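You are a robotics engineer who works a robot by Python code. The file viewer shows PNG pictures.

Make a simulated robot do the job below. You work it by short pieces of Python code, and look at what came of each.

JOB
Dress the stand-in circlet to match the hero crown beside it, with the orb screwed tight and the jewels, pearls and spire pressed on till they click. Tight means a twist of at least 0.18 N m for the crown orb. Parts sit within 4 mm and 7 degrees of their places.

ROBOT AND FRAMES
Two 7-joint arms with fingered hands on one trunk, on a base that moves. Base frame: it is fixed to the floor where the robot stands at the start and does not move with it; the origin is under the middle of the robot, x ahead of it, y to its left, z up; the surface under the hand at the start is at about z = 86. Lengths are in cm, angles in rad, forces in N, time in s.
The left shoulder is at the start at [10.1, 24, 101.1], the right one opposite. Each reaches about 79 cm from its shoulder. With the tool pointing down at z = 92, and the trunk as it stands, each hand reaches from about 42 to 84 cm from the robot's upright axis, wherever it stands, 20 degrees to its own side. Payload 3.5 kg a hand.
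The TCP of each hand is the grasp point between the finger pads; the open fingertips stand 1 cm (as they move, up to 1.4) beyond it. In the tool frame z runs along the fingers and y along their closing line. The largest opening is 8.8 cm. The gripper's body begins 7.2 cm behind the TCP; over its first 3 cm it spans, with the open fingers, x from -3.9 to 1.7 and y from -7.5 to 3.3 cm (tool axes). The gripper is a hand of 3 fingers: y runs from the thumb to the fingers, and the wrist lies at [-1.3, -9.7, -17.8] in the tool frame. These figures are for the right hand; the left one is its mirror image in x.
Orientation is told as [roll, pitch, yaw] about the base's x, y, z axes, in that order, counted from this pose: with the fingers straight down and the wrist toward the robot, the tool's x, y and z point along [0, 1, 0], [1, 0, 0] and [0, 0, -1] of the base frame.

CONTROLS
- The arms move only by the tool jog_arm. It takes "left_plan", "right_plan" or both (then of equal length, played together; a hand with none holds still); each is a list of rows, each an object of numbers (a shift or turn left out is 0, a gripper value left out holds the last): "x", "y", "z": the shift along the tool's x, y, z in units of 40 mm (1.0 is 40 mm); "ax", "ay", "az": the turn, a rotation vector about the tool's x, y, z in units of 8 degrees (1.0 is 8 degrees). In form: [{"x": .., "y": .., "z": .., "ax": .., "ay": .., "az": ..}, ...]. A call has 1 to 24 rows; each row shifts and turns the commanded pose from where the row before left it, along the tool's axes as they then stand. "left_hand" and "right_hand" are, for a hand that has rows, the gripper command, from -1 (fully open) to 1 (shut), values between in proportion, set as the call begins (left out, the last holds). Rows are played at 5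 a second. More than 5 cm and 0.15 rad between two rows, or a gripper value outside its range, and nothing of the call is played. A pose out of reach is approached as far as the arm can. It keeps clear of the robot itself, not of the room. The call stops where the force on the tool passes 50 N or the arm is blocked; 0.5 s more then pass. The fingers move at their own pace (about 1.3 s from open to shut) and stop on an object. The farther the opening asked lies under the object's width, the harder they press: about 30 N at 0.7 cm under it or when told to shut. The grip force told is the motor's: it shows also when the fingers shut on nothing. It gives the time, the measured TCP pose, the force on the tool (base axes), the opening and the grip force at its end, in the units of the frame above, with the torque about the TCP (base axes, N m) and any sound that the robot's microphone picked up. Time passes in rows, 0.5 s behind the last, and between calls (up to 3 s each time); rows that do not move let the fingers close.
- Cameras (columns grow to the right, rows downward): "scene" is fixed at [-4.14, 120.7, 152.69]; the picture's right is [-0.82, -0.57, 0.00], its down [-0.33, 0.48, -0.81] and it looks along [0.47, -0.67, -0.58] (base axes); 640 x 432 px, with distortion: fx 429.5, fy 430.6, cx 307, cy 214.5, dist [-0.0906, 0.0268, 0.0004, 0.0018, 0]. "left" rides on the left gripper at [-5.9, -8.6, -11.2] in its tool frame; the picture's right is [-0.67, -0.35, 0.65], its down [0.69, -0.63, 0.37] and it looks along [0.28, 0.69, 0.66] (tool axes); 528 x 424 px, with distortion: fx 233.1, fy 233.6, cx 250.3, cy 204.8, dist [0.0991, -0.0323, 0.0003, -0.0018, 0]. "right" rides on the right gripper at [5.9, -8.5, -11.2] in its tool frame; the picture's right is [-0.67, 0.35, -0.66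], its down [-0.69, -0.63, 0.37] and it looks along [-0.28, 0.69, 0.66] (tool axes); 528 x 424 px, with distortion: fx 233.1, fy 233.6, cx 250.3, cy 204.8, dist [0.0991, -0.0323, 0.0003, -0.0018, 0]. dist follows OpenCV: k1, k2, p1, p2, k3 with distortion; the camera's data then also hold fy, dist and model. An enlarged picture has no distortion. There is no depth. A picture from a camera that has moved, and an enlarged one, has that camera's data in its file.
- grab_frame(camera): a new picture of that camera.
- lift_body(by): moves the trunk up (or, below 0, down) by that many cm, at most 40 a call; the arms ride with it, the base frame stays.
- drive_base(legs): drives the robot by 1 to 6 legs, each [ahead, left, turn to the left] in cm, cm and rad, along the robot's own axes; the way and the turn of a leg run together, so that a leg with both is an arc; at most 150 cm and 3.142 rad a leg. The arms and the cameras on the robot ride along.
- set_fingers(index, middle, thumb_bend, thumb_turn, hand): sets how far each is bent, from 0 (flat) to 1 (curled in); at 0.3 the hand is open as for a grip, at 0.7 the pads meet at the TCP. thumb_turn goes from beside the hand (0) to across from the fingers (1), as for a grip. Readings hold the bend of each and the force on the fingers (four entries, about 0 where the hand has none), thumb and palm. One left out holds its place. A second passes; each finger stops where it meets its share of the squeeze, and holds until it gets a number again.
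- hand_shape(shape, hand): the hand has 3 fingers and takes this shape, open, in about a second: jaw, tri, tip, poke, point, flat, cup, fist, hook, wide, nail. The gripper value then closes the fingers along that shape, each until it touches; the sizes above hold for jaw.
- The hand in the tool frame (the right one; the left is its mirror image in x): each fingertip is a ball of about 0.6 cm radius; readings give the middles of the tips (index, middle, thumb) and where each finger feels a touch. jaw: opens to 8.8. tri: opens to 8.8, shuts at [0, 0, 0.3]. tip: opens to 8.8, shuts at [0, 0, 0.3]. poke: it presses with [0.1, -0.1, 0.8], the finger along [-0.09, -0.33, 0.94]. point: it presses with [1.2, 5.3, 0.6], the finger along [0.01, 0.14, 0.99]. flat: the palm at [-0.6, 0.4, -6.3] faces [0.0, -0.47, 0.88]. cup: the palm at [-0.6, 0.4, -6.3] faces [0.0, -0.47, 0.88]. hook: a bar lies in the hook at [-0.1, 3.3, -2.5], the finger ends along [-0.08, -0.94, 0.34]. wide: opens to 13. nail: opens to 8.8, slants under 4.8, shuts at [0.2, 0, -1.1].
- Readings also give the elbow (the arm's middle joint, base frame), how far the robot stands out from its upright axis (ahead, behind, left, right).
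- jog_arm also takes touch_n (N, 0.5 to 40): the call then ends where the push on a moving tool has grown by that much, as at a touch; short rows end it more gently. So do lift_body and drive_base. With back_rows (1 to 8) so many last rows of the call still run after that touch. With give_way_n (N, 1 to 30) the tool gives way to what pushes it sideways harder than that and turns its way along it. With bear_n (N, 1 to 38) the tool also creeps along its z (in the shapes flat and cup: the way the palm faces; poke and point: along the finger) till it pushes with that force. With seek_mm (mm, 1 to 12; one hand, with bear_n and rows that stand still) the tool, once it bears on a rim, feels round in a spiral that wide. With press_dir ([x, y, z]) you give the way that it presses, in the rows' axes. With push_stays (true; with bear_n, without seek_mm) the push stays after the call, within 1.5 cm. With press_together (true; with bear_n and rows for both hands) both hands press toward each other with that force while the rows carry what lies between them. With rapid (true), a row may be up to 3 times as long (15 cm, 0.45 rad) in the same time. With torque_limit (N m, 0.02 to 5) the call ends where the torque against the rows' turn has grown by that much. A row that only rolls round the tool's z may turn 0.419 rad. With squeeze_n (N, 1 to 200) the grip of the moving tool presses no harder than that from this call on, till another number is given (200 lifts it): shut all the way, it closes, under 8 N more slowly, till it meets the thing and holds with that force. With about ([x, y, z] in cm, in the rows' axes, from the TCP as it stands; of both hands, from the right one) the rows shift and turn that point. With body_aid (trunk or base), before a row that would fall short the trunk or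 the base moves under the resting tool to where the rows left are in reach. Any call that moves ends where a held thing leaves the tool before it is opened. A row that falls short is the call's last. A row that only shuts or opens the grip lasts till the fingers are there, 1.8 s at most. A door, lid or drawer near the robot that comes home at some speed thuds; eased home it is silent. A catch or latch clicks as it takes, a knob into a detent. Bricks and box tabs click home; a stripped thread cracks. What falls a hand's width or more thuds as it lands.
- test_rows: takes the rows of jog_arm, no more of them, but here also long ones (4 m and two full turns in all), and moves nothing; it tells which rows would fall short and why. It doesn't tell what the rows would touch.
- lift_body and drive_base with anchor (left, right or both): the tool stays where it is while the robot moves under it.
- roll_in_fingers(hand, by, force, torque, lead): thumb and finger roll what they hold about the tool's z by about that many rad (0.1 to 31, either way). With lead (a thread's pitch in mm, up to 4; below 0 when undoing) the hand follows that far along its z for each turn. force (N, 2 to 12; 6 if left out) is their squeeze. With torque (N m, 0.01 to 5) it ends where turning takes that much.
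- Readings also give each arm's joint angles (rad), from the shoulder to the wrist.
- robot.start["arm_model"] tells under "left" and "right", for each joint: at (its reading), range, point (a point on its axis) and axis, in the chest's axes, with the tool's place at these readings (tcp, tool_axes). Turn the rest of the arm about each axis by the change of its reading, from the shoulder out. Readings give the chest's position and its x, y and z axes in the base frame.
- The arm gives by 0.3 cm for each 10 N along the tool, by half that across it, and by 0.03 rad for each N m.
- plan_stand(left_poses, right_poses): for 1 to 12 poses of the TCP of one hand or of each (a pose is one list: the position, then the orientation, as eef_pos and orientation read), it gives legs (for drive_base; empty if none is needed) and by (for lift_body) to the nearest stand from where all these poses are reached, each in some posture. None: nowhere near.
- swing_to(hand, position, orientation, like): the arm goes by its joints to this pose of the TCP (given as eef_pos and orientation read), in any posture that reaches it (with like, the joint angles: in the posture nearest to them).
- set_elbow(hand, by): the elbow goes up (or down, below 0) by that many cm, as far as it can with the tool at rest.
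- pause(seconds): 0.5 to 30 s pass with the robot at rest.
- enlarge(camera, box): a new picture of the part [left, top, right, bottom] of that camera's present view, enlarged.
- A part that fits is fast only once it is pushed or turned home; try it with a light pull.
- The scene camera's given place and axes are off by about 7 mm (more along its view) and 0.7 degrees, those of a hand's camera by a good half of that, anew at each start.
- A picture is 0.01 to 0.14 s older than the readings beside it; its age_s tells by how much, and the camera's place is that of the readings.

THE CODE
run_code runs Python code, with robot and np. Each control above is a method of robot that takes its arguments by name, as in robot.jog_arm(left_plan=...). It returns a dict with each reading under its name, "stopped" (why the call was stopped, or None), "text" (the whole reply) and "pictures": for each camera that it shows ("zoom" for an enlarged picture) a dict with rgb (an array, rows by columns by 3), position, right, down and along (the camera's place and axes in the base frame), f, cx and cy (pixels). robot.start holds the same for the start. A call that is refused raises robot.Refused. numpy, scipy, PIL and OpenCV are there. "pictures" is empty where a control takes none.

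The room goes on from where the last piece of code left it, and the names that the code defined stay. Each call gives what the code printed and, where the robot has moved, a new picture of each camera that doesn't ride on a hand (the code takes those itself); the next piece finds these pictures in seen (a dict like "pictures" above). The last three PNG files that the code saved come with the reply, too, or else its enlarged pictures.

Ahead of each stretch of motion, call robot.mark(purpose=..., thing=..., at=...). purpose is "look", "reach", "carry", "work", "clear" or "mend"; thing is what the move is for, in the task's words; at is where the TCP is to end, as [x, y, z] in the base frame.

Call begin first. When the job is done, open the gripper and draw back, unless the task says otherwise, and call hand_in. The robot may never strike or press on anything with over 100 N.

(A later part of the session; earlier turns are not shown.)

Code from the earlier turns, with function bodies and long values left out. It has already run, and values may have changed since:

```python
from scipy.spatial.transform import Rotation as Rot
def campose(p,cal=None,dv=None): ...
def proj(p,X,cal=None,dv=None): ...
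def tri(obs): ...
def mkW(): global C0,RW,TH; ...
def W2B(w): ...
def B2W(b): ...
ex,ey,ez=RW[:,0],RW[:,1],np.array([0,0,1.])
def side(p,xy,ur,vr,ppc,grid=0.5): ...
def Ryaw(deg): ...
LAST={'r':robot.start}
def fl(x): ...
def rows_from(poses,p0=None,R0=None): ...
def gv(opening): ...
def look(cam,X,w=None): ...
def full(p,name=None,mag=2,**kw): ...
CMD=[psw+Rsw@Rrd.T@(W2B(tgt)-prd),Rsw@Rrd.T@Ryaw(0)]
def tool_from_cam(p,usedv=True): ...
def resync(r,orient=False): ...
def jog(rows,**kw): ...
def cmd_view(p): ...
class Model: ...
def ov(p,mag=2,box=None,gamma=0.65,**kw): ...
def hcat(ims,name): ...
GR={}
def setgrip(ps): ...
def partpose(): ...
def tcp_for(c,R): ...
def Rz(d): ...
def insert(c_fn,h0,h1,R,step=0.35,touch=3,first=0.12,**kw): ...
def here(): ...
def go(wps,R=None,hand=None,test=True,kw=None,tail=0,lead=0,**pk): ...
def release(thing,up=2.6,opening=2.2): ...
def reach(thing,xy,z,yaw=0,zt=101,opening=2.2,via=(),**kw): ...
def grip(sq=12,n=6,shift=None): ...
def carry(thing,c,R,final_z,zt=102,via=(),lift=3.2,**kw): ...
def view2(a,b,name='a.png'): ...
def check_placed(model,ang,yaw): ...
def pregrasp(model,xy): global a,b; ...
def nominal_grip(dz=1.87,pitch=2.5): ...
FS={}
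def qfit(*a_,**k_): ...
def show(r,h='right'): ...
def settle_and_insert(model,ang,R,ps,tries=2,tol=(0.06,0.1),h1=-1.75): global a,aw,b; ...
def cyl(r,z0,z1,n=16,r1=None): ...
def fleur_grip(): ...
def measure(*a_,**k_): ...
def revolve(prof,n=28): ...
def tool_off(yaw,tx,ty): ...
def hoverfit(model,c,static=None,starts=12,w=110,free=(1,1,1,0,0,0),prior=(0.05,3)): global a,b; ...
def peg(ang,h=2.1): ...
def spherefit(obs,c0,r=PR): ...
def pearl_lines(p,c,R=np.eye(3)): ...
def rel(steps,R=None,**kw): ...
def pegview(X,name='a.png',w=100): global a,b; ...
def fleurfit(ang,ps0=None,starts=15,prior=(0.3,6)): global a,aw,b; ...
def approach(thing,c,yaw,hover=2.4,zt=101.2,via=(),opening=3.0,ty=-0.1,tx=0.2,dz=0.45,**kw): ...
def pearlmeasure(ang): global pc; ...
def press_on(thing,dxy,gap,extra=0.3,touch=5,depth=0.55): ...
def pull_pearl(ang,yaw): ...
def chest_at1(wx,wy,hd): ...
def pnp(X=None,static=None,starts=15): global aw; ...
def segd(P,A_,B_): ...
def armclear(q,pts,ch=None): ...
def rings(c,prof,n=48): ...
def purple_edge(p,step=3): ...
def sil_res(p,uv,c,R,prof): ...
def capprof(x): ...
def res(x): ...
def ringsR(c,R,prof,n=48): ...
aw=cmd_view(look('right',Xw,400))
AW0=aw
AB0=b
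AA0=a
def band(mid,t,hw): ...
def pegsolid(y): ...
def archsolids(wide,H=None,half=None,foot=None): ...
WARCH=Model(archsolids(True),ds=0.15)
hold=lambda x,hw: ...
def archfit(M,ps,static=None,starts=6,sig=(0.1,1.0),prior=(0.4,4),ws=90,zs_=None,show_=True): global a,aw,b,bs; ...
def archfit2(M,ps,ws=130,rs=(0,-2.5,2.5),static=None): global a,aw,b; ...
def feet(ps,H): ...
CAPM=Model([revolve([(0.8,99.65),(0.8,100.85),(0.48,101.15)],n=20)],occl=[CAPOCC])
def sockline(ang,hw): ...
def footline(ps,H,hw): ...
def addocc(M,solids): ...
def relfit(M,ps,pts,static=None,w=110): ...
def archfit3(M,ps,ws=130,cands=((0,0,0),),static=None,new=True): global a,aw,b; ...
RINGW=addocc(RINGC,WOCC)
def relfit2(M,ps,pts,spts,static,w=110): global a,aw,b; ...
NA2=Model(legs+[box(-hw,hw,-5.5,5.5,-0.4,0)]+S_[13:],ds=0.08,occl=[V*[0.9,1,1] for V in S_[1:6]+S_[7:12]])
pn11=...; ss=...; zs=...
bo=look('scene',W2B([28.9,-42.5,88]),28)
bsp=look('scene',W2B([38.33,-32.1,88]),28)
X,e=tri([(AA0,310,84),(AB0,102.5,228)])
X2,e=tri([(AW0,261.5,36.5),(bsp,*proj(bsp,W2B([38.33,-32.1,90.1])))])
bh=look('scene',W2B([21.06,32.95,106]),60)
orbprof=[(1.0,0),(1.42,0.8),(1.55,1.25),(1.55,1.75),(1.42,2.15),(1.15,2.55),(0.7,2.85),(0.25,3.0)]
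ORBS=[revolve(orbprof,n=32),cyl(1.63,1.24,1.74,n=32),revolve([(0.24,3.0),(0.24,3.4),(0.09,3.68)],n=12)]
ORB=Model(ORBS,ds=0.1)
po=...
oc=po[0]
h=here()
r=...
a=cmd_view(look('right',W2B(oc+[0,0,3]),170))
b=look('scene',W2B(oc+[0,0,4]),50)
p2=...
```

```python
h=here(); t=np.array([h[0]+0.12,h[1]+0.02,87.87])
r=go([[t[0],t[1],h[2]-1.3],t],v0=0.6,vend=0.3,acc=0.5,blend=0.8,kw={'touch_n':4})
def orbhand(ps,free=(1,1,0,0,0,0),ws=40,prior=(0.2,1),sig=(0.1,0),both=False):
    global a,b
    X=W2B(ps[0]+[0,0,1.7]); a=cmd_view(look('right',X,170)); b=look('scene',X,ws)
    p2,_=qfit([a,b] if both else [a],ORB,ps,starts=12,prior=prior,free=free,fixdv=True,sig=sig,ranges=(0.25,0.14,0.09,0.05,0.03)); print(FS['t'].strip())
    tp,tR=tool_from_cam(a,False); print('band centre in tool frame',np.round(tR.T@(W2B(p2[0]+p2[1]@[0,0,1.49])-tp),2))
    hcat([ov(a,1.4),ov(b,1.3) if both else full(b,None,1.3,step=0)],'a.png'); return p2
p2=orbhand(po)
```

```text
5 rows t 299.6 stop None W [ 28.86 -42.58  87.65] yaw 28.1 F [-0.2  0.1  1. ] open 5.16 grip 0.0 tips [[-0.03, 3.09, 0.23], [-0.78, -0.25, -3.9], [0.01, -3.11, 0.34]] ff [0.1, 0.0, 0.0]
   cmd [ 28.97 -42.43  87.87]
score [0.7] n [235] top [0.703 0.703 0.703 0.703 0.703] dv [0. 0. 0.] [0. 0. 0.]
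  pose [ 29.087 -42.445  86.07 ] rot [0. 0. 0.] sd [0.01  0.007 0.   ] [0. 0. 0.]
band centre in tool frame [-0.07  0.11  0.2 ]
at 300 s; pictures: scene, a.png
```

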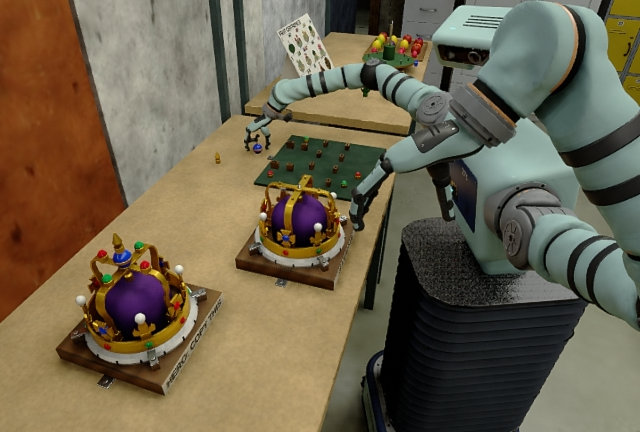

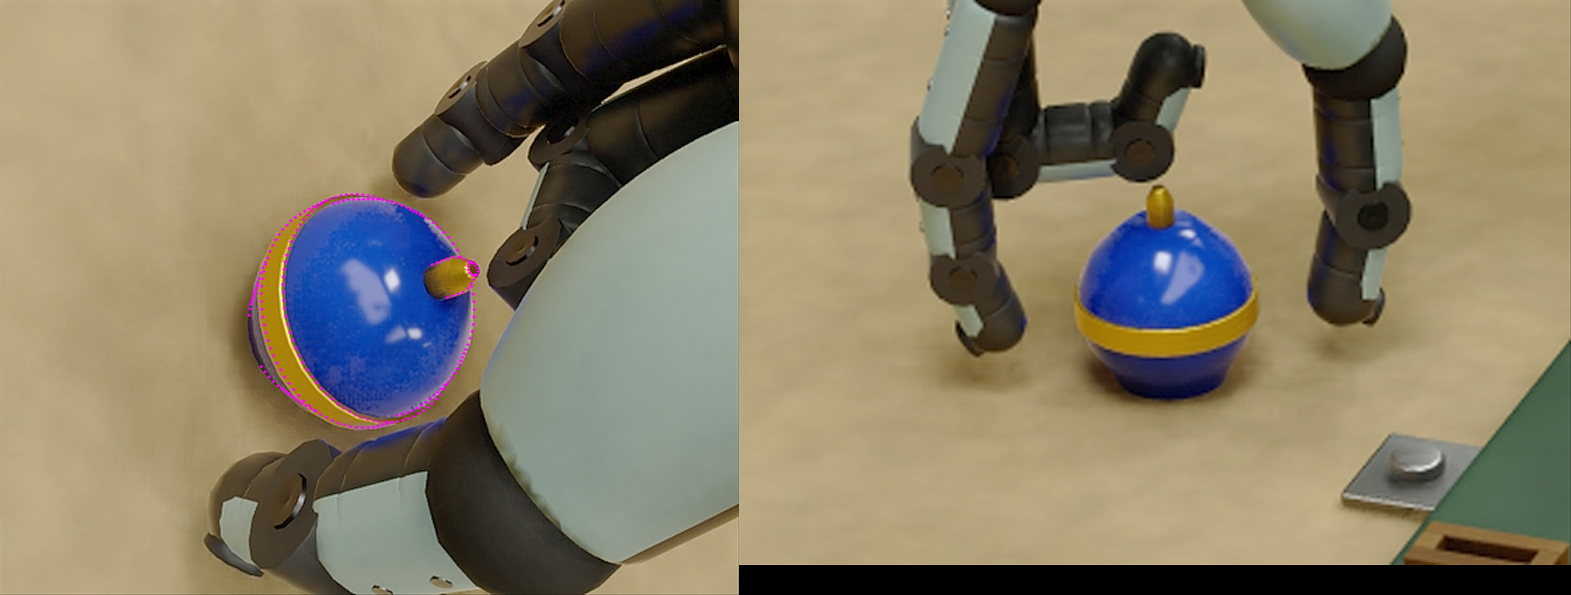

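```python
p2=orbhand(p2,free=(1,1,1,0,0,0),prior=(0.3,1))
print(np.round(B2W(tool_from_cam(a,False)[0]),2))
tp,tR=CMD
def ball(X,r=0.6,p=None):
    C,_=campose(p); d=(X-C)/np.linalg.norm(X-C); u=np.cross(d,ez); u/=np.linalg.norm(u); v=np.cross(d,u); t=np.linspace(0,2*np.pi,25)
    return X+r*(np.outer(np.cos(t),u)+np.outer(np.sin(t),v))
tpc,tRc=tool_from_cam(a,False); T=[tpc+tRc@np.array(t) for t in LAST['r']['right_fingertips']]
hcat([full(a,None,1.4,step=0,lines=[ball(T[i],p=a) for i in (0,2)]),full(b,None,1.3,step=0,lines=[ball(T[i],p=b) for i in (0,2)]+rings(po[0],[(1.63,1.24),(1.63,1.74)]))],'a.png')
```

```text
score [0.71] n [242] top [0.705 0.705 0.705 0.705 0.705] dv [0. 0. 0.] [0. 0. 0.]
  pose [ 29.021 -42.44   86.14 ] rot [0. 0. 0.] sd [0.033 0.008 0.038] [0. 0. 0.]
band centre in tool frame [-0.04  0.06  0.13]
[ 28.95 -42.43  87.76]
at 300 s; pictures: a.png
```

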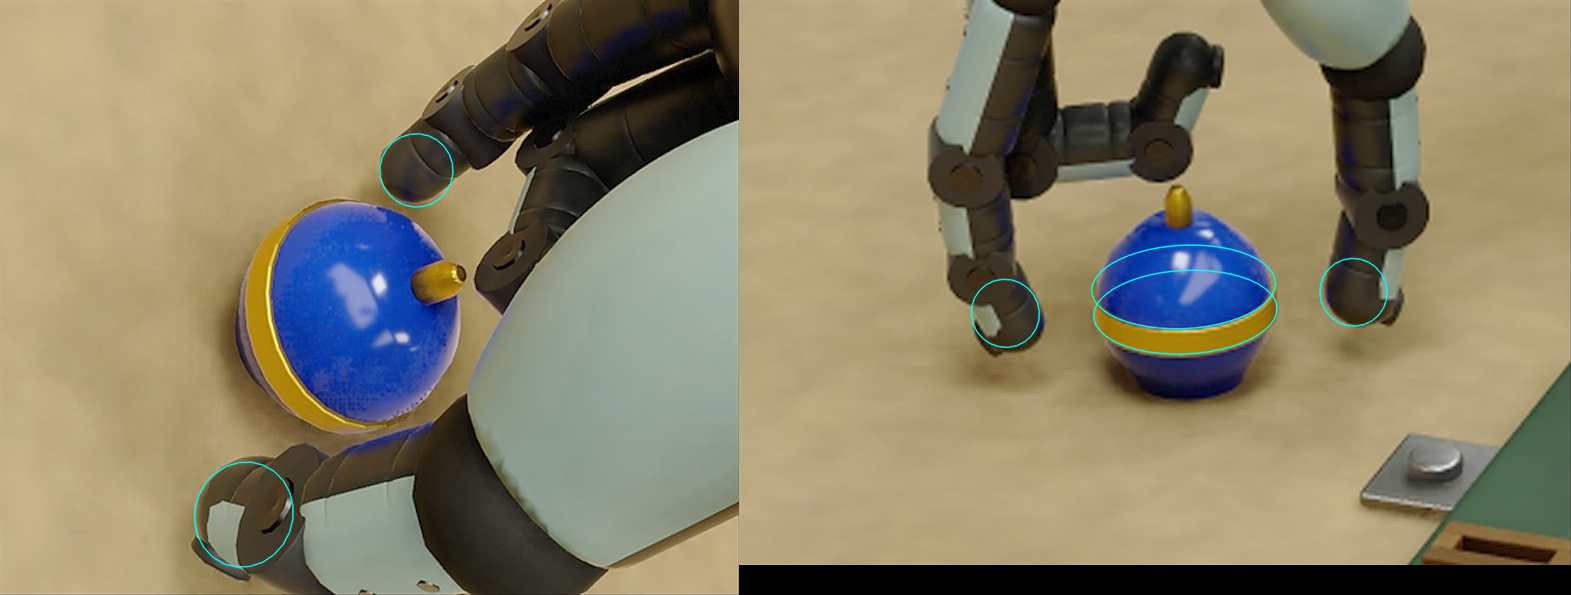

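```python
r=grip(7,8,shift=np.array([0.02,-0.02,0.1]))
p3=orbhand(p2,free=(1,1,1,1,1,0),prior=(0.3,5),sig=(0.08,2),both=True); setgrip(p3)
```

```text
8 rows t 301.6 stop None W [ 28.74 -42.65  87.85] yaw 28.1 F [-0.  -0.2  0.3] open 2.51 grip 7.6 tips [[0.17, 1.77, 0.3], [-0.83, -0.26, -4.53], [-0.01, -2.18, 0.24]] ff [7.1, 0.0, 7.3]
   cmd [ 28.99 -42.45  87.97]
score [0.53 0.64] n [220, 226] top [0.599 0.599 0.596 0.589 0.582] dv [0. 0. 0.] [0. 0. 0.]
  pose [ 28.74  -42.525  86.096] rot [-1.62 -0.38  0.01] sd [0.021 0.018 0.012] [0.42 0.48 0.  ]
band centre in tool frame [ 0.02 -0.15  0.35]
at 302 s; pictures: scene, a.png
```

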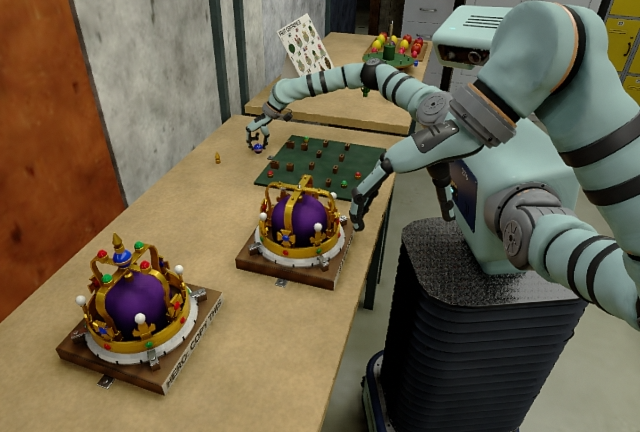

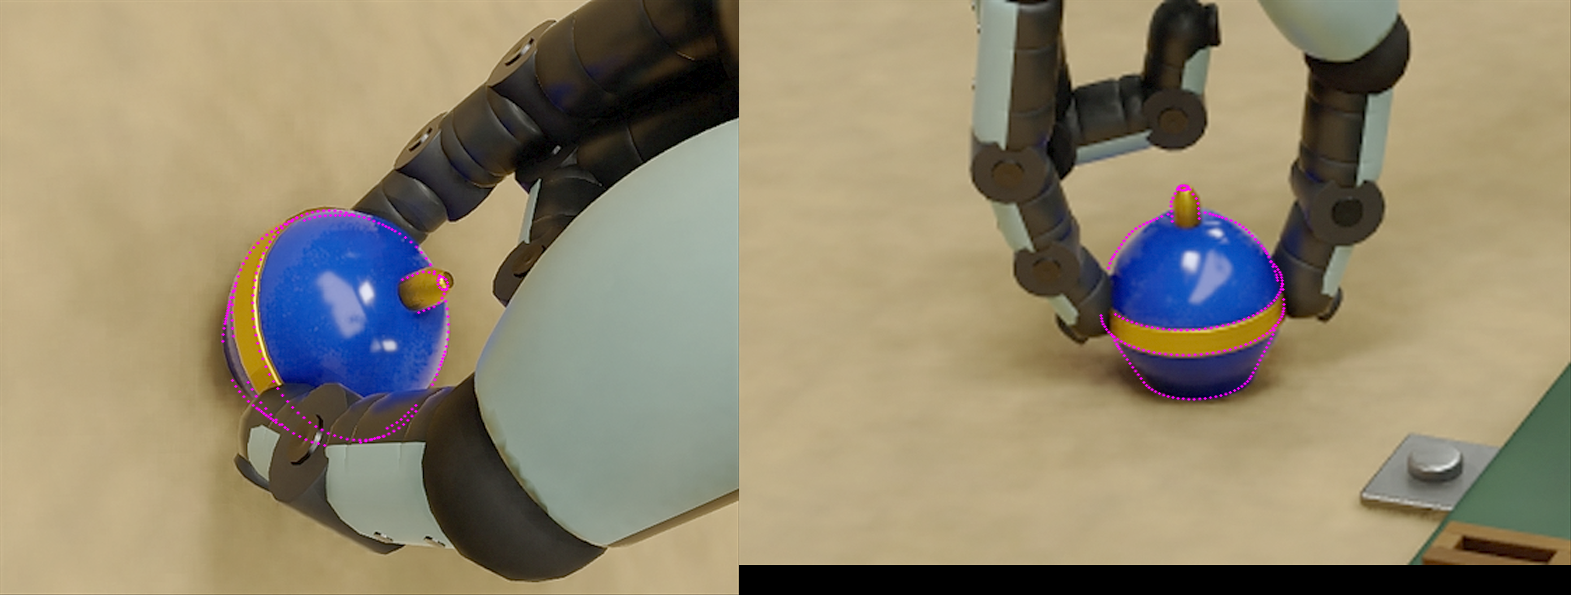

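```python
robot.mark(purpose='carry',thing='crown orb',at=fl(W2B([0.15,0.1,105.8])))
h=here()
r=go([h+[0,0,2.0],h+[-0.3,0.4,4.0]],v0=0.3,vend=1.3,acc=0.5,blend=1)
p4=orbhand(partpose(),free=(1,1,1,1,1,0),prior=(0.3,8),sig=(0.08,3),both=False)
p4=orbhand(p4,free=(1,1,1,1,1,0),prior=(0.3,8),sig=(0.08,3),both=True)
```

```text
4 rows t 302.8 stop None W [ 28.57 -42.17  91.79] yaw 27.9 F [-0.8 -0.1 -0.5] open 2.51 grip 7.1 tips [[0.17, 1.77, 0.3], [-0.75, -0.23, -4.91], [-0.01, -2.18, 0.24]] ff [7.1, 0.1, 7.1]
   cmd [ 28.69 -42.05  91.97]
score [0.56] n [231] top [0.58  0.568 0.561 0.557 0.549] dv [0. 0. 0.] [0. 0. 0.]
  pose [ 28.52  -42.008  89.98 ] rot [0.79 1.83 0.04] sd [0.057 0.023 0.061] [0.64 0.67 0.  ]
band centre in tool frame [ 0.02 -0.01  0.46]
score [0.35 0.7 ] n [230, 221] top [0.527 0.522 0.517 0.511 0.511] dv [0. 0. 0.] [0. 0. 0.]
  pose [ 28.271 -42.05   89.958] rot [-0.59  0.6   0.01] sd [0.022 0.02  0.011] [0.48 0.48 0.  ]
band centre in tool frame [ 0.14 -0.26  0.48]
at 303 s; pictures: scene, a.png
```

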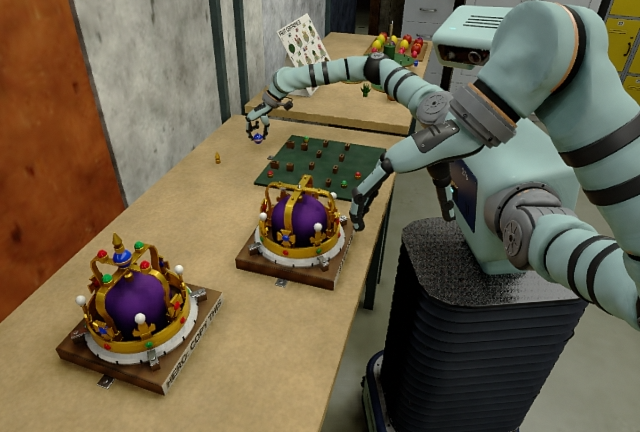

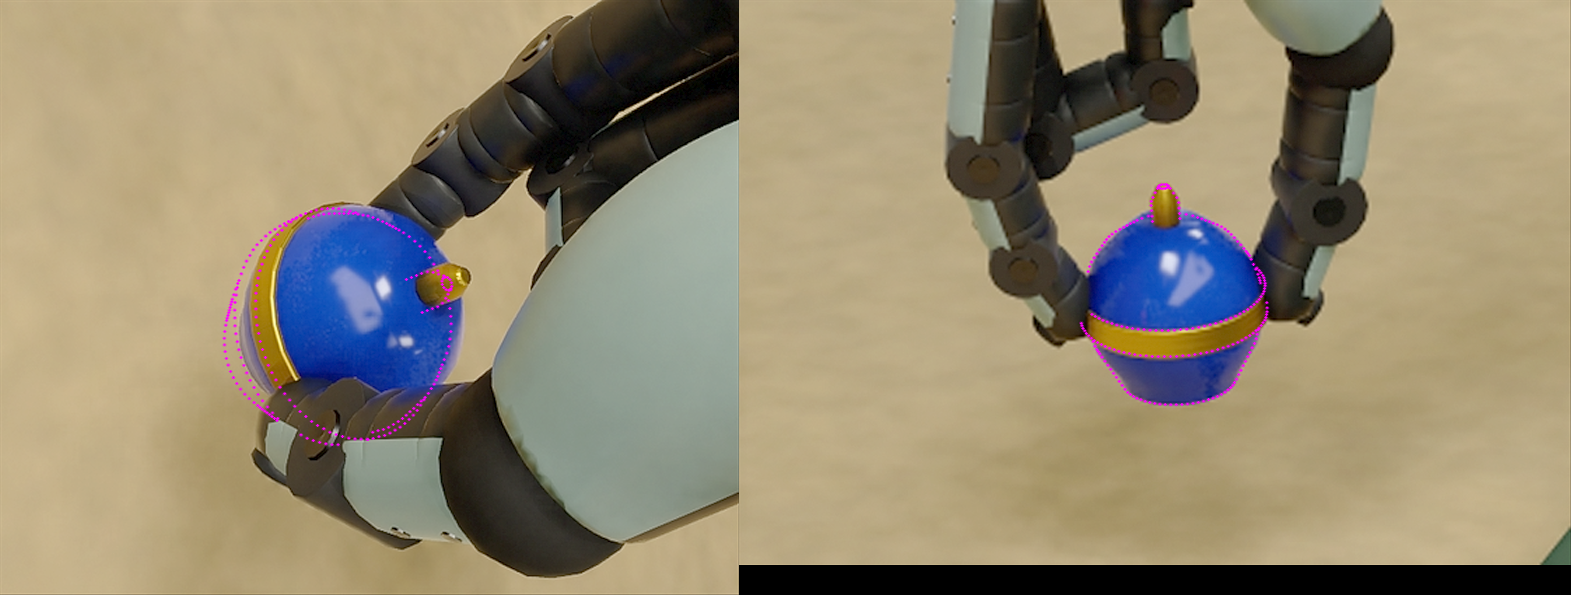

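```python
GR['p']=np.array([0.05,-0.12,0.4+1.49]); GR['R']=CMD[1].T@RW
tp,tR=tcp_for(np.array([0,0,104.9]),np.eye(3)); h=here()
r=go([[h[0]-2,h[1]+3,100],[6,-9,109.5],[tp[0],tp[1],109.5],tp],tR,v0=1.3,vend=0.35,acc=0.8,vmax=3.6,blend=[4,6,2],tail=1)
CROWN=Model([V+[0,0,102.82] for V in archsolids(True)[4:9]+archsolids(True)[13:]]+[V@Rz(90).T+[0,0,103.22] for V in archsolids(False)[5:8]+archsolids(False)[13:]],ds=0.1)
def orbstud(ps,sig=(0.1,2),prior=(0.3,8)):
    global a,b,aw
    X=W2B(ps[0]+[0,0,0.8]); a=cmd_view(look('right',X,170)); aw=cmd_view(look('right',X,280)); b=look('scene',X,45)
    _,dv=qfit([a,aw],static=addocc(CROWN,[V@ps[1].T+ps[0] for V in ORBS]),starts=25,sig=(0.1,0),ranges=(0.25,0.14,0.09,0.05,0.03)); print(FS['t'].strip())
    p,dv=qfit([a,b],ORB,ps,static=CROWN,dv0=dv,fixdv=True,starts=20,prior=prior,free=(1,1,1,1,1,0),sig=sig,ranges=(0.25,0.14,0.09,0.05,0.03)); print(FS['t'].strip())
    p,dv=qfit([a,aw,b],ORB,p,static=CROWN,dv0=dv,prior=prior,free=(1,1,1,1,1,0),ranges=(0.04,0.03)); print(FS['t'].strip())
    hcat([ov(a,1.4),ov(b,1.3)],'a.png'); return p
p5=orbstud(partpose())
pc_,_=qfit([b],CROWN,(np.zeros(3),np.eye(3)),static=Model([V@p5[1].T+p5[0] for V in ORBS]),starts=6,prior=(0.1,1),free=(1,0,1,0,0,0),fixdv=True,sig=(0.05,0)); print(FS['t'])
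```

```text
22 rows t 307.9 stop None W [  0.26  -0.28 106.79] yaw 28.1 F [ 0.4 -0.1  0. ] open 2.48 grip 6.9 tips [[0.01, 1.67, 0.3], [-0.75, -0.23, -4.91], [0.13, -2.11, 0.18]] ff [7.0, 0.0, 6.9]
   cmd [  0.13   0.01 106.79]
score [0.66 0.67] n [598, 898] top [0.668 0.668 0.668 0.668 0.668] dv [ 0.0015  0.0013 -0.0028] [-0.06 -0.12  0.08]
score [0.57 0.67] n [232, 221] top [0.618 0.618 0.618 0.617 0.617] dv [ 0.0015  0.0013 -0.0028] [-0.06 -0.12  0.08]
  pose [  0.026  -0.107 104.92 ] rot [-0.11  0.73 -0.  ] sd [0.016 0.015 0.01 ] [0.41 0.39 0.  ]
score [0.57 0.66 0.6  0.67 0.67] n [231, 605, 239, 906, 221] top [0.642] dv [ 0.0013  0.0017 -0.0027] [-0.05 -0.12  0.07]
  pose [  0.028  -0.105 104.915] rot [0.1  0.72 0.  ] sd [0.014 0.014 0.011] [0.36 0.35 0.  ]
score [0.55] n [580] top [0.547 0.547 0.547 0.547 0.547] dv [0. 0. 0.] [0. 0. 0.]
  pose [ 0.017  0.    -0.025] rot [0. 0. 0.] sd [0.007 0.    0.006] [0. 0. 0.]
at 308 s; pictures: scene, a.png
```

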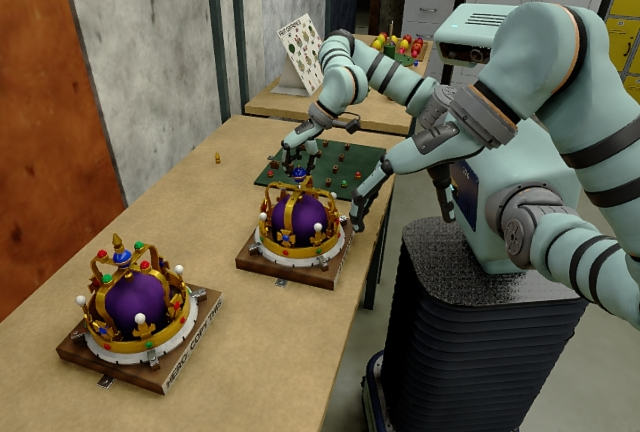

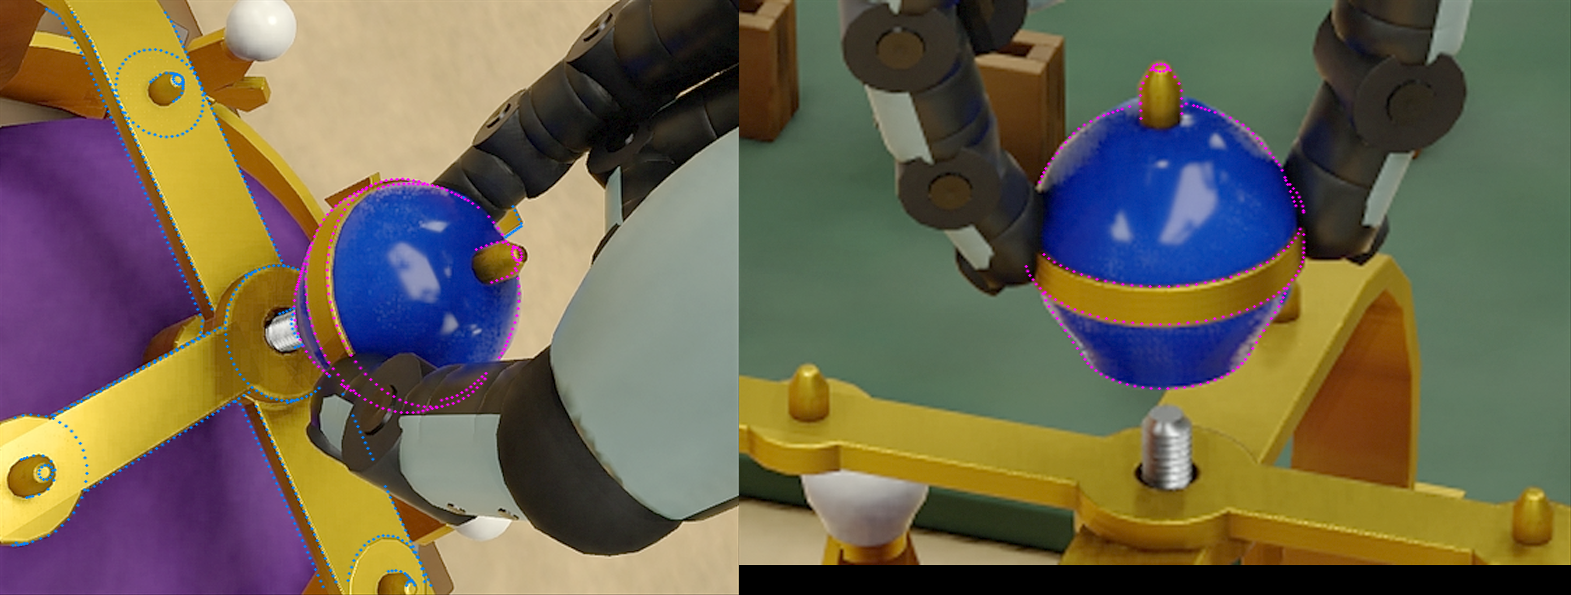

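```python
setgrip(p5)
r=rel([[-0.01,0.1,-0.2],[0,0,-0.3],[0,0,-0.2],[0,0,-0.15],[0,0,-0.12],[0,0,-0.12],[0,0,-0.12],[0,0,-0.12],[0,0,-0.12],[0,0,-0.12]],touch_n=2)
p6=orbstud(partpose()); print(r['text'])
```

```text
10 rows t 310.6 stop stopped in row 10 (right hand): the force on the tool changed by as much as was asked; the commanded pose now lies on the row's line, as far along as the tool got W [  0.08   0.15 105.5 ] yaw 27.9 F [ 0.8 -0.6  0.9] open 2.44 grip 7.2 tips [[0.0, 1.63, 0.33], [-0.75, -0.23, -4.91], [0.0, -2.02, 0.17]] ff [7.8, 0.0, 6.9]
   extra {'stopped in row 10 (right hand)': "the force on the tool changed by as much as was asked; the commanded pose now lies on the row's line, as far along as the tool got"}
   resync; planned [  0.12   0.11 105.22] now [  0.03   0.13 105.51]
score [0.68 0.68] n [594, 890] top [0.68  0.679 0.679 0.679 0.679] dv [ 0.0003  0.0007 -0.0014] [ 0.04 -0.08  0.09]
score [0.56 0.65] n [229, 220] top [0.605 0.602 0.602 0.601 0.601] dv [ 0.0003  0.0007 -0.0014] [ 0.04 -0.08  0.09]
  pose [ -0.015  -0.038 103.607] rot [-0.42 -0.2  -0.  ] sd [0.017 0.017 0.011] [0.41 0.42 0.  ]
score [0.56 0.67 0.59 0.68 0.65] n [229, 597, 242, 893, 220] top [0.643] dv [ 0.0005  0.0002 -0.0016] [ 0.03 -0.08  0.08]
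  pose [ -0.012  -0.05  103.601] rot [-0.53 -0.23  0.  ] sd [0.015 0.015 0.011] [0.35 0.37 0.  ]
t: 310.6
left_eef_pos: [8.45, 84.34, 126.03]
left_orientation: [0.0, -0.001, 0.677]
left_ft_force: [0.8, 0.1, 0.0]
left_wrist_torque: [0.02, 0.03, 0.01]
left_opening: 8.77
left_gripper_force: 0.0
left_shape: jaw
left_bend: [0.3, 0.3, 0.3, 0.97]
left_finger forces: [0.1, 0.0, 0.0, 0.0, 0.0, 0.0]
left_fingertips: [[-0.51, 4.97, 0.16], [0.91, 4.99, 0.32], [0.01, -5.09, 0.11]]
left_joint angles: [0.218, 1.941, 0.916, 1.77, 2.669, -2.218, 1.321]
left_elbow: [-19.92, 78.01, 123.6]
right_eef_pos: [42.61, 56.71, 105.5]
right_orientation: [0.003, 0.004, 0.792]
right_ft_force: [0.9, -0.3, 0.9]
right_wrist_torque: [0.02, -0.02, 0.02]
right_opening: 2.44
right_gripper_force: 7.2
right_shape: tip
right_bend: [0.6, 1.0, 0.58, 1.0]
right_finger forces: [7.8, 0.0, 0.0, 0.0, 6.9, 0.1]
right_fingertips: [[0.0, 1.63, 0.33], [-0.75, -0.23, -4.91], [0.0, -2.02, 0.17]]
right_touch: [[0.01, 1.38, 0.47], -, [-0.02, -1.64, 0.31]]
right_joint angles: [1.998, 0.977, -1.306, 2.138, 1.868, -1.766, 2.075]
right_elbow: [53.06, 25.11, 124.1]
right joints allow a turn about the tool's z of: [1.396, -2.094]
trunk travel left (down, up): [-19.0, 26.4]
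robot x, y, heading: [4.03, 31.74, 0.675]
stands out: [49.5, 26.5, 58.3, 41.6]
chest position: [6.3, 33.47, 111.19]
chest axes: [[0.7662, 0.615, -0.1863], [-0.6261, 0.7797, -0.001], [0.1446, 0.1174, 0.9825]]
stopped in row 10 (right hand): the force on the tool changed by as much as was asked; the commanded pose now lies on the row's line, as far along as the tool got
at 311 s; pictures: scene, a.png
```

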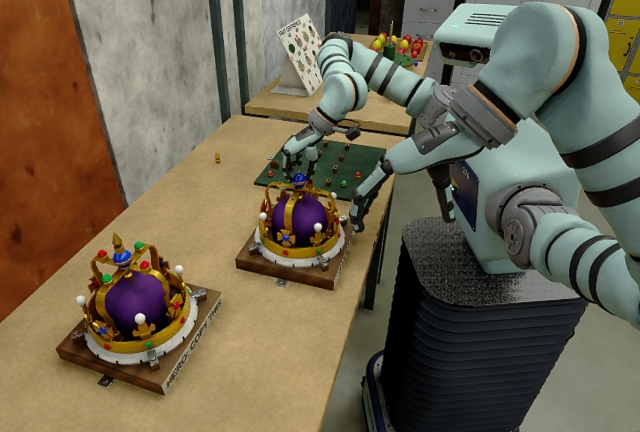

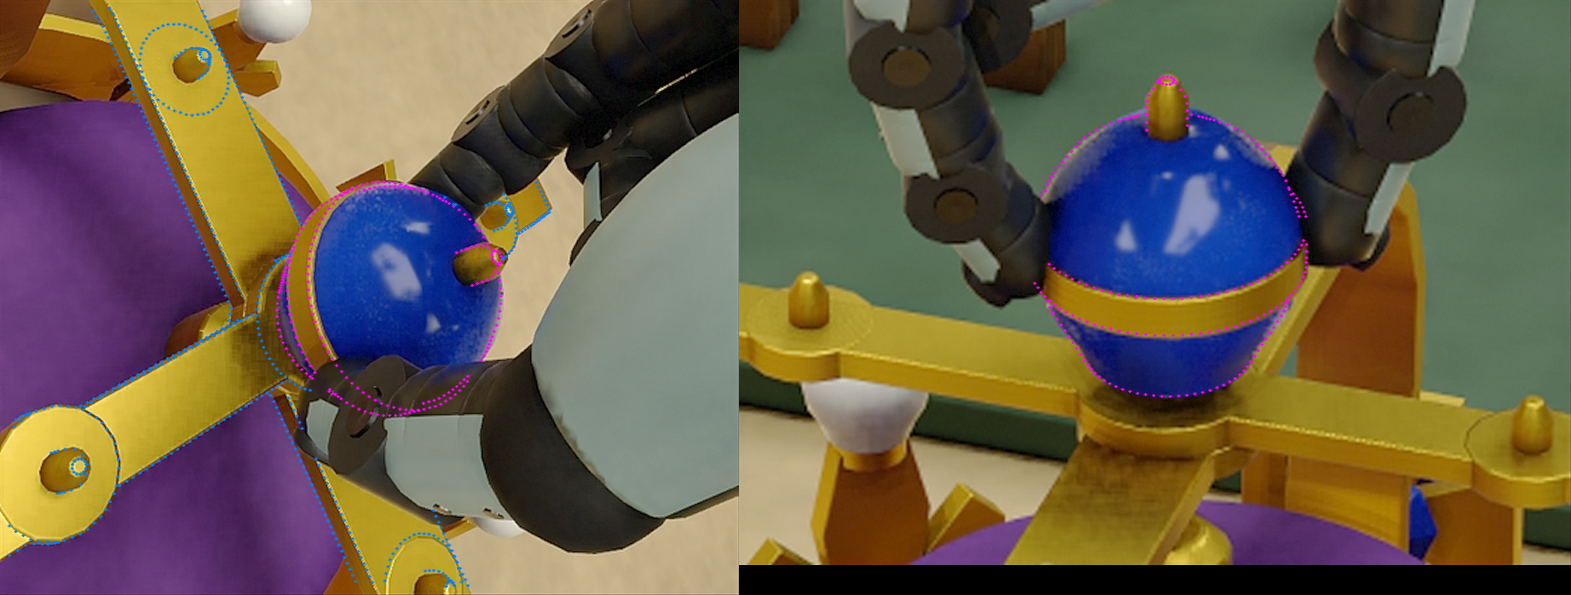

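```python
robot.mark(purpose='work',thing='crown orb (screw on)',at=fl(W2B(here()+[0,0,-0.38])))
r=robot.roll_in_fingers(hand='right',by=9.5,force=6,torque=0.24,lead=1.0); show(r); print(r['text'][-500:])
resync(r)
p7=orbstud((p6[0]-[0,0,0.12],np.eye(3)))
```

```text
t 342.7 stop None W [  0.07   0.05 105.33] yaw 28.0 F [ 0.3 -0.7  0.9] open 2.71 grip 0.1 tips [[0.77, 1.92, 0.43], [-0.83, -0.21, -4.27], [-0.82, -2.25, 0.31]] ff [0.1, 0.1, 0.1]
   extra {'fingers rolled': 9.529, 'strokes': 16}
1, 0.0, 0.1, 0.1, 0.1]
right_fingertips: [[0.77, 1.92, 0.43], [-0.83, -0.21, -4.27], [-0.82, -2.25, 0.31]]
right_joint angles: [1.995, 0.977, -1.307, 2.14, 1.864, -1.765, 2.075]
right_elbow: [53.17, 24.81, 123.99]
trunk travel left (down, up): [-19.0, 26.4]
robot x, y, heading: [4.03, 31.74, 0.675]
stands out: [49.8, 26.5, 58.3, 41.6]
chest position: [6.3, 33.48, 111.19]
chest axes: [[0.7662, 0.615, -0.1863], [-0.6261, 0.7797, -0.0011], [0.1446, 0.1175, 0.9825]]
fingers rolled: 9.529
strokes: 16
score [0.65 0.68] n [670, 958] top [0.667 0.666 0.666 0.666 0.666] dv [-0.0027 -0.0001 -0.0015] [-0.09 -0.05  0.09]
score [0.65 0.65] n [232, 248] top [0.652 0.652 0.652 0.652 0.652] dv [-0.0027 -0.0001 -0.0015] [-0.09 -0.05  0.09]
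  pose [ -0.023  -0.029 103.407] rot [-0.16  0.39 -0.  ] sd [0.015 0.016 0.01 ] [0.39 0.4  0.  ]
score [0.67 0.65 0.71 0.68 0.64] n [232, 668, 225, 956, 248] top [0.669] dv [-0.0021 -0.001  -0.0017] [-0.08 -0.05  0.05]
  pose [ -0.041  -0.024 103.401] rot [0.14 1.23 0.  ] sd [0.014 0.014 0.01 ] [0.33 0.36 0.  ]
at 343 s; pictures: scene, a.png
```

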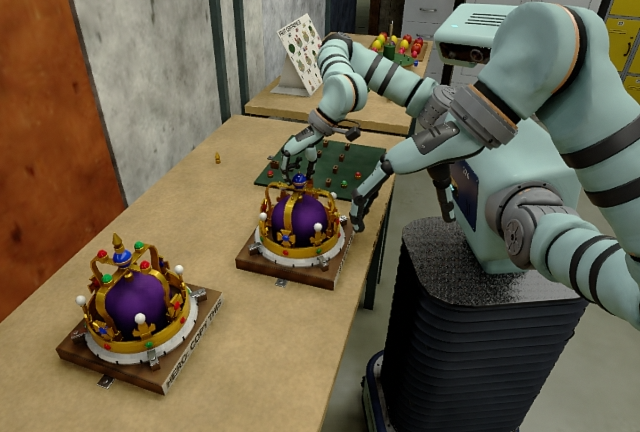

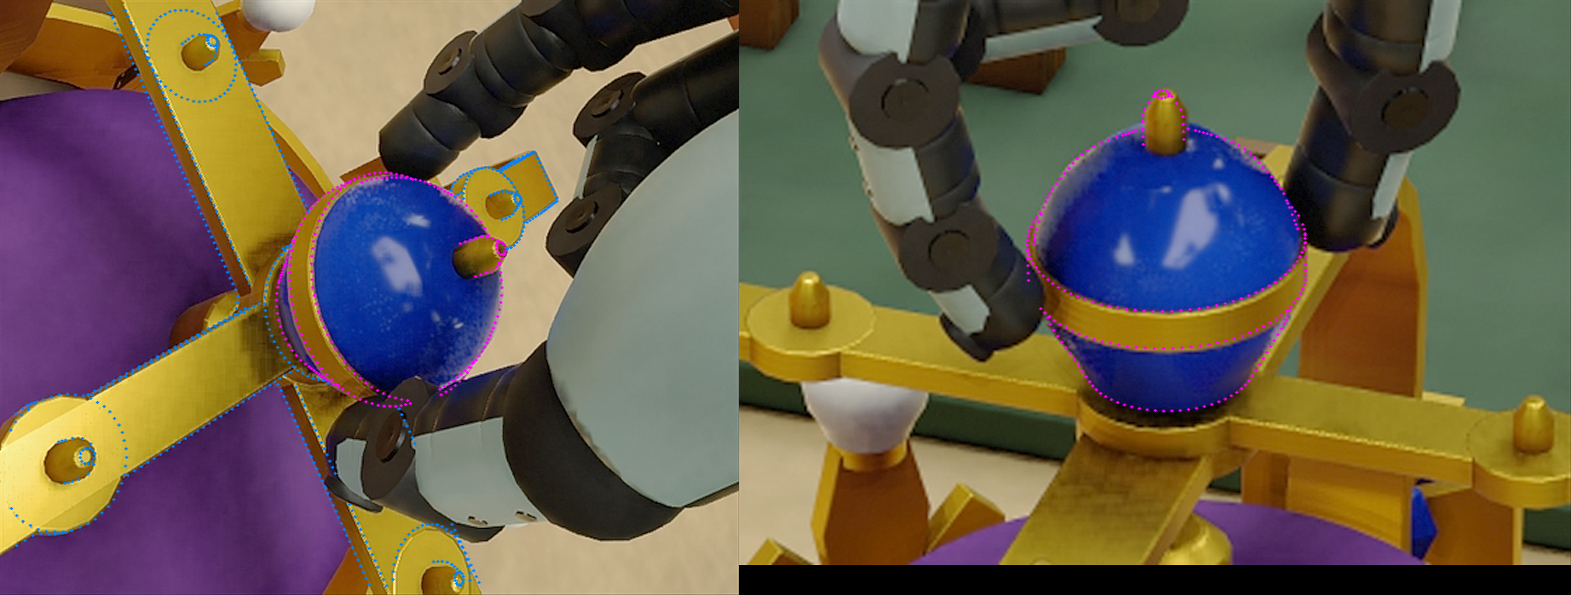

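```python
r=robot.roll_in_fingers(hand='right',by=18,force=6,torque=0.24,lead=1.0); show(r); print(r['text'][-600:])
resync(r,orient=False)
p8=orbstud((np.array([0,0,103.22]),np.eye(3)))
```

```text
t 405.1 stop None W [  0.08   0.34 106.34] yaw -9.3 F [0.2 0.2 0.6] open 3.53 grip 0.0 tips [[-0.02, 2.29, 0.35], [-0.86, -0.31, -3.96], [0.0, -2.43, 0.14]] ff [0.0, 0.0, 0.0]
   extra {'fingers rolled': 13.003, 'strokes': 18}
pper_force: 0.0
right_shape: tip
right_bend: [0.54, 0.93, 0.54, 1.0]
right_finger forces: [0.0, 0.0, 0.1, 0.0, 0.0, 0.0]
right_fingertips: [[-0.02, 2.29, 0.35], [-0.86, -0.31, -3.96], [0.0, -2.43, 0.14]]
right_joint angles: [2.505, 0.764, -1.833, 1.969, 2.196, -1.717, 2.648]
right_elbow: [44.17, 29.29, 134.49]
trunk travel left (down, up): [-19.0, 26.4]
robot x, y, heading: [4.03, 31.74, 0.675]
stands out: [50.0, 26.5, 58.3, 33.4]
chest position: [6.28, 33.51, 111.14]
chest axes: [[0.7662, 0.6149, -0.1867], [-0.6261, 0.7797, -0.0014], [0.1447, 0.118, 0.9824]]
fingers rolled: 13.003
strokes: 18
score [0.26 0.31] n [734, 946] top [0.287 0.286 0.286 0.285 0.285] dv [-0.0007  0.0005 -0.0005] [-0.19 -0.09  0.02]
score [0.36 0.6 ] n [228, 222] top [0.481 0.469 0.468 0.468 0.468] dv [-0.0007  0.0005 -0.0005] [-0.19 -0.09  0.02]
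  pose [  0.145  -0.394 102.946] rot [ 0.02 -0.55 -0.  ] sd [0.022 0.031 0.019] [0.61 0.49 0.  ]
score [0.36 0.26 0.44 0.32 0.6 ] n [228, 757, 230, 966, 223] top [0.366] dv [-0.0008  0.0005 -0.0003] [-0.2  -0.09  0.03]
  pose [  0.171  -0.454 102.915] rot [-0.22 -0.66  0.  ] sd [0.021 0.028 0.019] [0.55 0.46 0.  ]
at 405 s; pictures: scene, a.png
```

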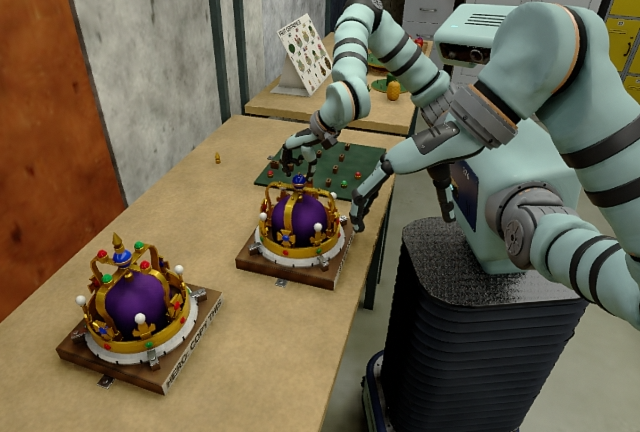

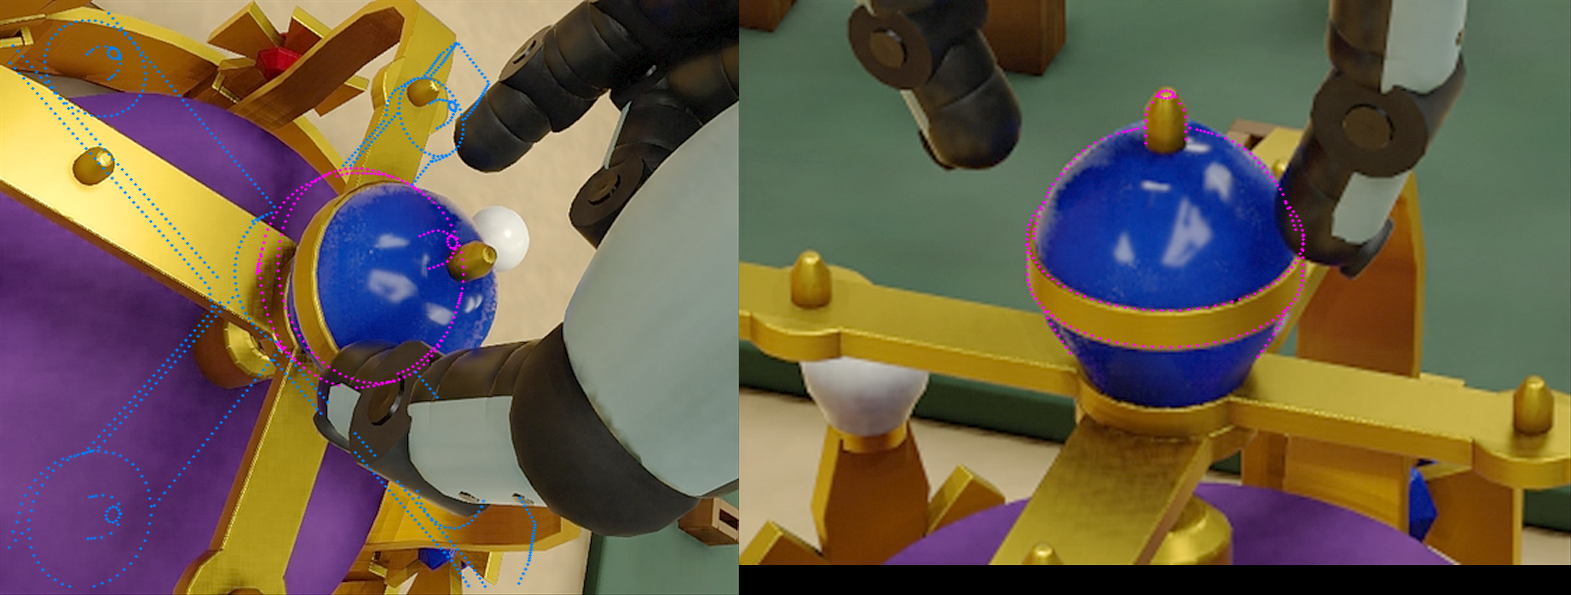

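```python
print(r['text']); print({k:v for k,v in r.items() if k not in('text','pictures') and not k.startswith(('left','right'))})
resync(r,orient=True); print(here(), Rot.from_matrix(Ryaw(0).T@CMD[1]).as_euler('xyz',degrees=True))
b=look('scene',W2B([0,0,99]),125); aw=cmd_view(look('right',W2B([0,0,98]),420))
hcat([full(aw,None,1.4,step=0),full(b,None,1.5,step=0)],'a.png')
```

```text
t: 405.1
left_eef_pos: [8.45, 84.35, 126.03]
left_orientation: [0.0, -0.001, 0.677]
left_ft_force: [0.2, -0.2, -0.2]
left_mean force: [-0.02, -0.07, -0.28]
left_wrist_torque: [-0.04, 0.01, 0.05]
left_opening: 8.77
left_gripper_force: 0.1
left_shape: jaw
left_bend: [0.3, 0.3, 0.3, 0.97]
left_finger forces: [0.0, 0.0, 0.1, 0.0, 0.0, 0.1]
left_fingertips: [[-0.51, 4.97, 0.16], [0.91, 4.99, 0.32], [0.01, -5.09, 0.11]]
left_joint angles: [0.218, 1.943, 0.916, 1.768, 2.67, -2.218, 1.321]
left_elbow: [-19.92, 78.01, 123.6]
right_eef_pos: [42.56, 56.89, 106.34]
right_orientation: [0.008, -0.003, 0.143]
right_ft_force: [-0.3, 0.4, 0.3]
right_mean force: [0.09, 0.28, 0.64]
right_wrist_torque: [0.02, 0.01, -0.01]
right_opening: 3.53
right_gripper_force: 0.0
right_shape: tip
right_bend: [0.54, 0.93, 0.54, 1.0]
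right_finger forces: [0.0, 0.0, 0.1, 0.0, 0.0, 0.0]
right_fingertips: [[-0.02, 2.29, 0.35], [-0.86, -0.31, -3.96], [0.0, -2.43, 0.14]]
right_joint angles: [2.505, 0.764, -1.833, 1.969, 2.196, -1.717, 2.648]
right_elbow: [44.17, 29.29, 134.49]
trunk travel left (down, up): [-19.0, 26.4]
robot x, y, heading: [4.03, 31.74, 0.675]
stands out: [50.0, 26.5, 58.3, 33.4]
chest position: [6.28, 33.51, 111.14]
chest axes: [[0.7662, 0.6149, -0.1867], [-0.6261, 0.7797, -0.0014], [0.1447, 0.118, 0.9824]]
fingers rolled: 13.003
strokes: 18
{'stopped': None, 't': 405.1, 'trunk travel left (down, up)': [-19.0, 26.4], 'robot x, y, heading': [4.03, 31.74, 0.675], 'stands out': [50.0, 26.5, 58.3, 33.4], 'chest position': [6.28, 33.51, 111.14], 'chest axes': [[0.7662, 0.6149, -0.1867], [-0.6261, 0.7797, -0.0014], [0.1447, 0.118, 0.9824]], 'fingers rolled': 13.003, 'strokes': 18}
[  0.1317479    0.38834189 106.38452567] [-0.17663448  0.51061728  9.30462448]
at 405 s; pictures: a.png
```

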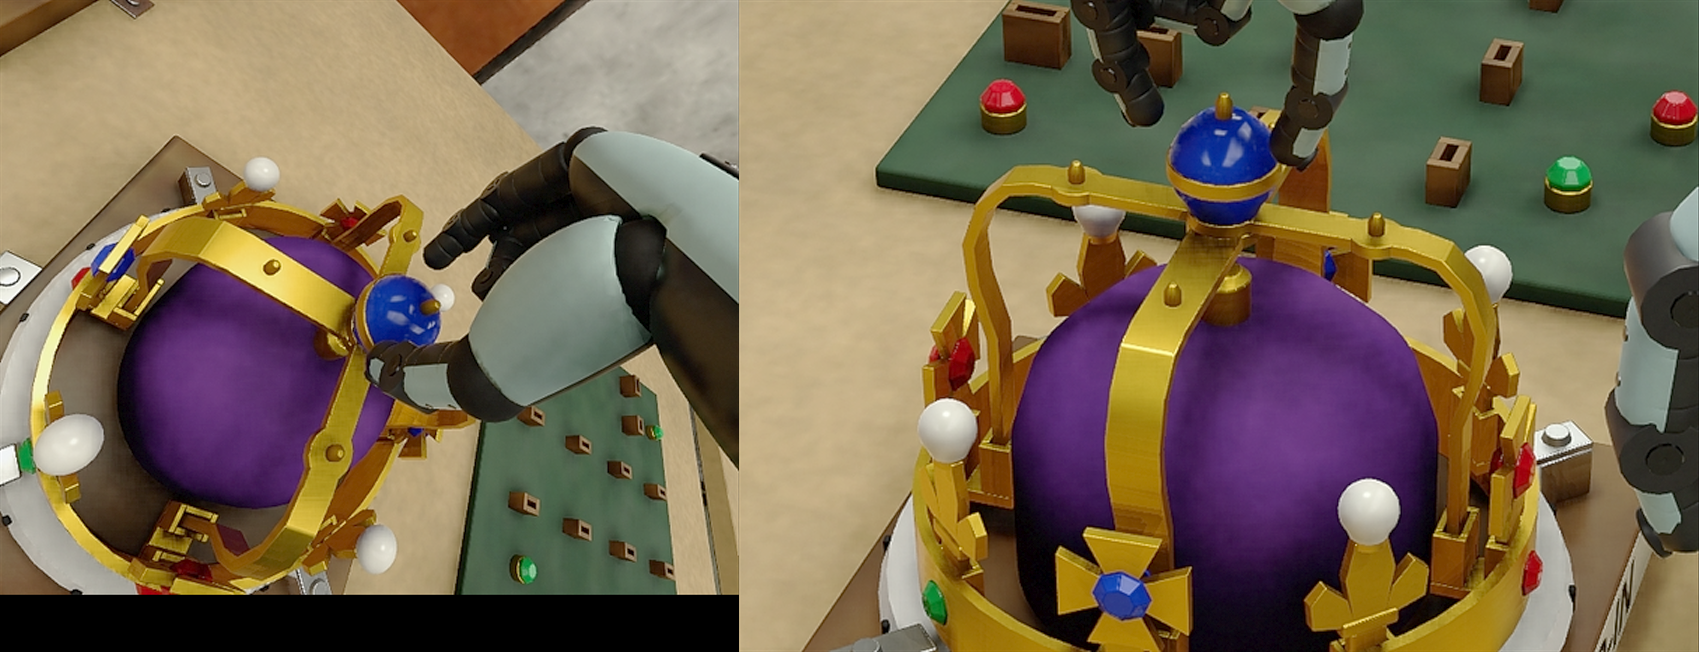

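```python
def crownfit(show_=True):
    global aw,b,a,zs,ss,DV
    aw=cmd_view(look('right',W2B([0,0,98]),420)); b=look('scene',W2B([0,0,99]),125); a=cmd_view(look('right',W2B([0,0,103]),200)); b2=look('scene',W2B([0,0,104]),60)
    NOCC=[V@Rz(90).T+[0,0,103.3] for V in archsolids(False)]
    _,dv=qfit([aw],static=addocc(RINGW,NOCC+[V+[0,0,103.3] for V in ORBS]),starts=25,sig=(0.1,0),ranges=(0.3,0.2,0.12,0.07,0.04)); print(FS['t'].strip()); DV=dv
    out=[]
    for nm,M,ps,oc_,free in (('wide',WARCH,(np.array([0,0,102.95]),np.eye(3)),NOCC,(1,)*6),('narrow',NA2,(np.array([0,0,103.35]),Rz(90)),[],(1,)*6),('orb',ORB,(np.array([0,0,103.35]),np.eye(3)),None,(1,1,1,1,1,0))):
        st=None if oc_ is None else addocc(CAPM,oc_+[V+[0,0,103.3] for V in ORBS])
        p,_=qfit([aw,a,b,b2],M,ps,static=st,dv0=dv,fixdv=True,starts=10,prior=(0.4,4),sig=(0.12,0.7),free=free,ranges=(0.25,0.14,0.09,0.05,0.035,0.025)); print(nm,FS['t'].strip()); out.append(p)
    return out
cw,cn,co=crownfit(); feet(cw,10.95); feet(cn,11.35)
ss=[look('scene',W2B(X),35) for X in ([7.2,0,94.5],[-7.2,0,94.5])]+[look('scene',W2B([0,0,103.5]),30)]
hcat([full(p,None,0.9,step=0) for p in ss],'a.png')
zs=[cmd_view(look('right',W2B(X),70)) for X in ([0,7.2,94],[-7.2,0,94],[0,0,103.2])]
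hcat([full(p,None,1.1,step=0) for p in zs],'b.png')
```

```text
score [0.66] n [846] top [0.664 0.664 0.664 0.664 0.664] dv [-0.0007  0.0008 -0.0004] [-0.07 -0.09 -0.07]
wide score [0.62 0.57 0.58 0.53] n [564, 392, 582, 342] top [0.577 0.576 0.576 0.576 0.575] dv [-0.0007  0.0008 -0.0004] [-0.07 -0.09 -0.07]
  pose [  0.046  -0.058 102.71 ] rot [-0.05  0.38 -0.03] sd [0.008 0.013 0.016] [0.11 0.12 0.04]
narrow score [0.64 0.63 0.61 0.61] n [739, 532, 881, 537] top [0.623 0.623 0.623 0.623 0.623] dv [-0.0007  0.0008 -0.0004] [-0.07 -0.09 -0.07]
  pose [  0.008  -0.062 103.197] rot [-0.14  0.25 90.08] sd [0.006 0.007 0.007] [0.15 0.06 0.08]
orb score [0.68 0.63 0.69 0.64] n [240, 239, 253, 253] top [0.659 0.659 0.658 0.657 0.657] dv [-0.0007  0.0008 -0.0004] [-0.07 -0.09 -0.07]
  pose [ -0.079   0.012 103.186] rot [0.86 1.41 0.01] sd [0.015 0.017 0.014] [0.37 0.35 0.  ]
feet [[-0.02, 7.13, 91.75], [-0.03, -7.27, 91.77]]
feet [[-7.16, -0.12, 91.83], [7.24, -0.1, 91.86]]
at 405 s; pictures: a.png, b.png
```

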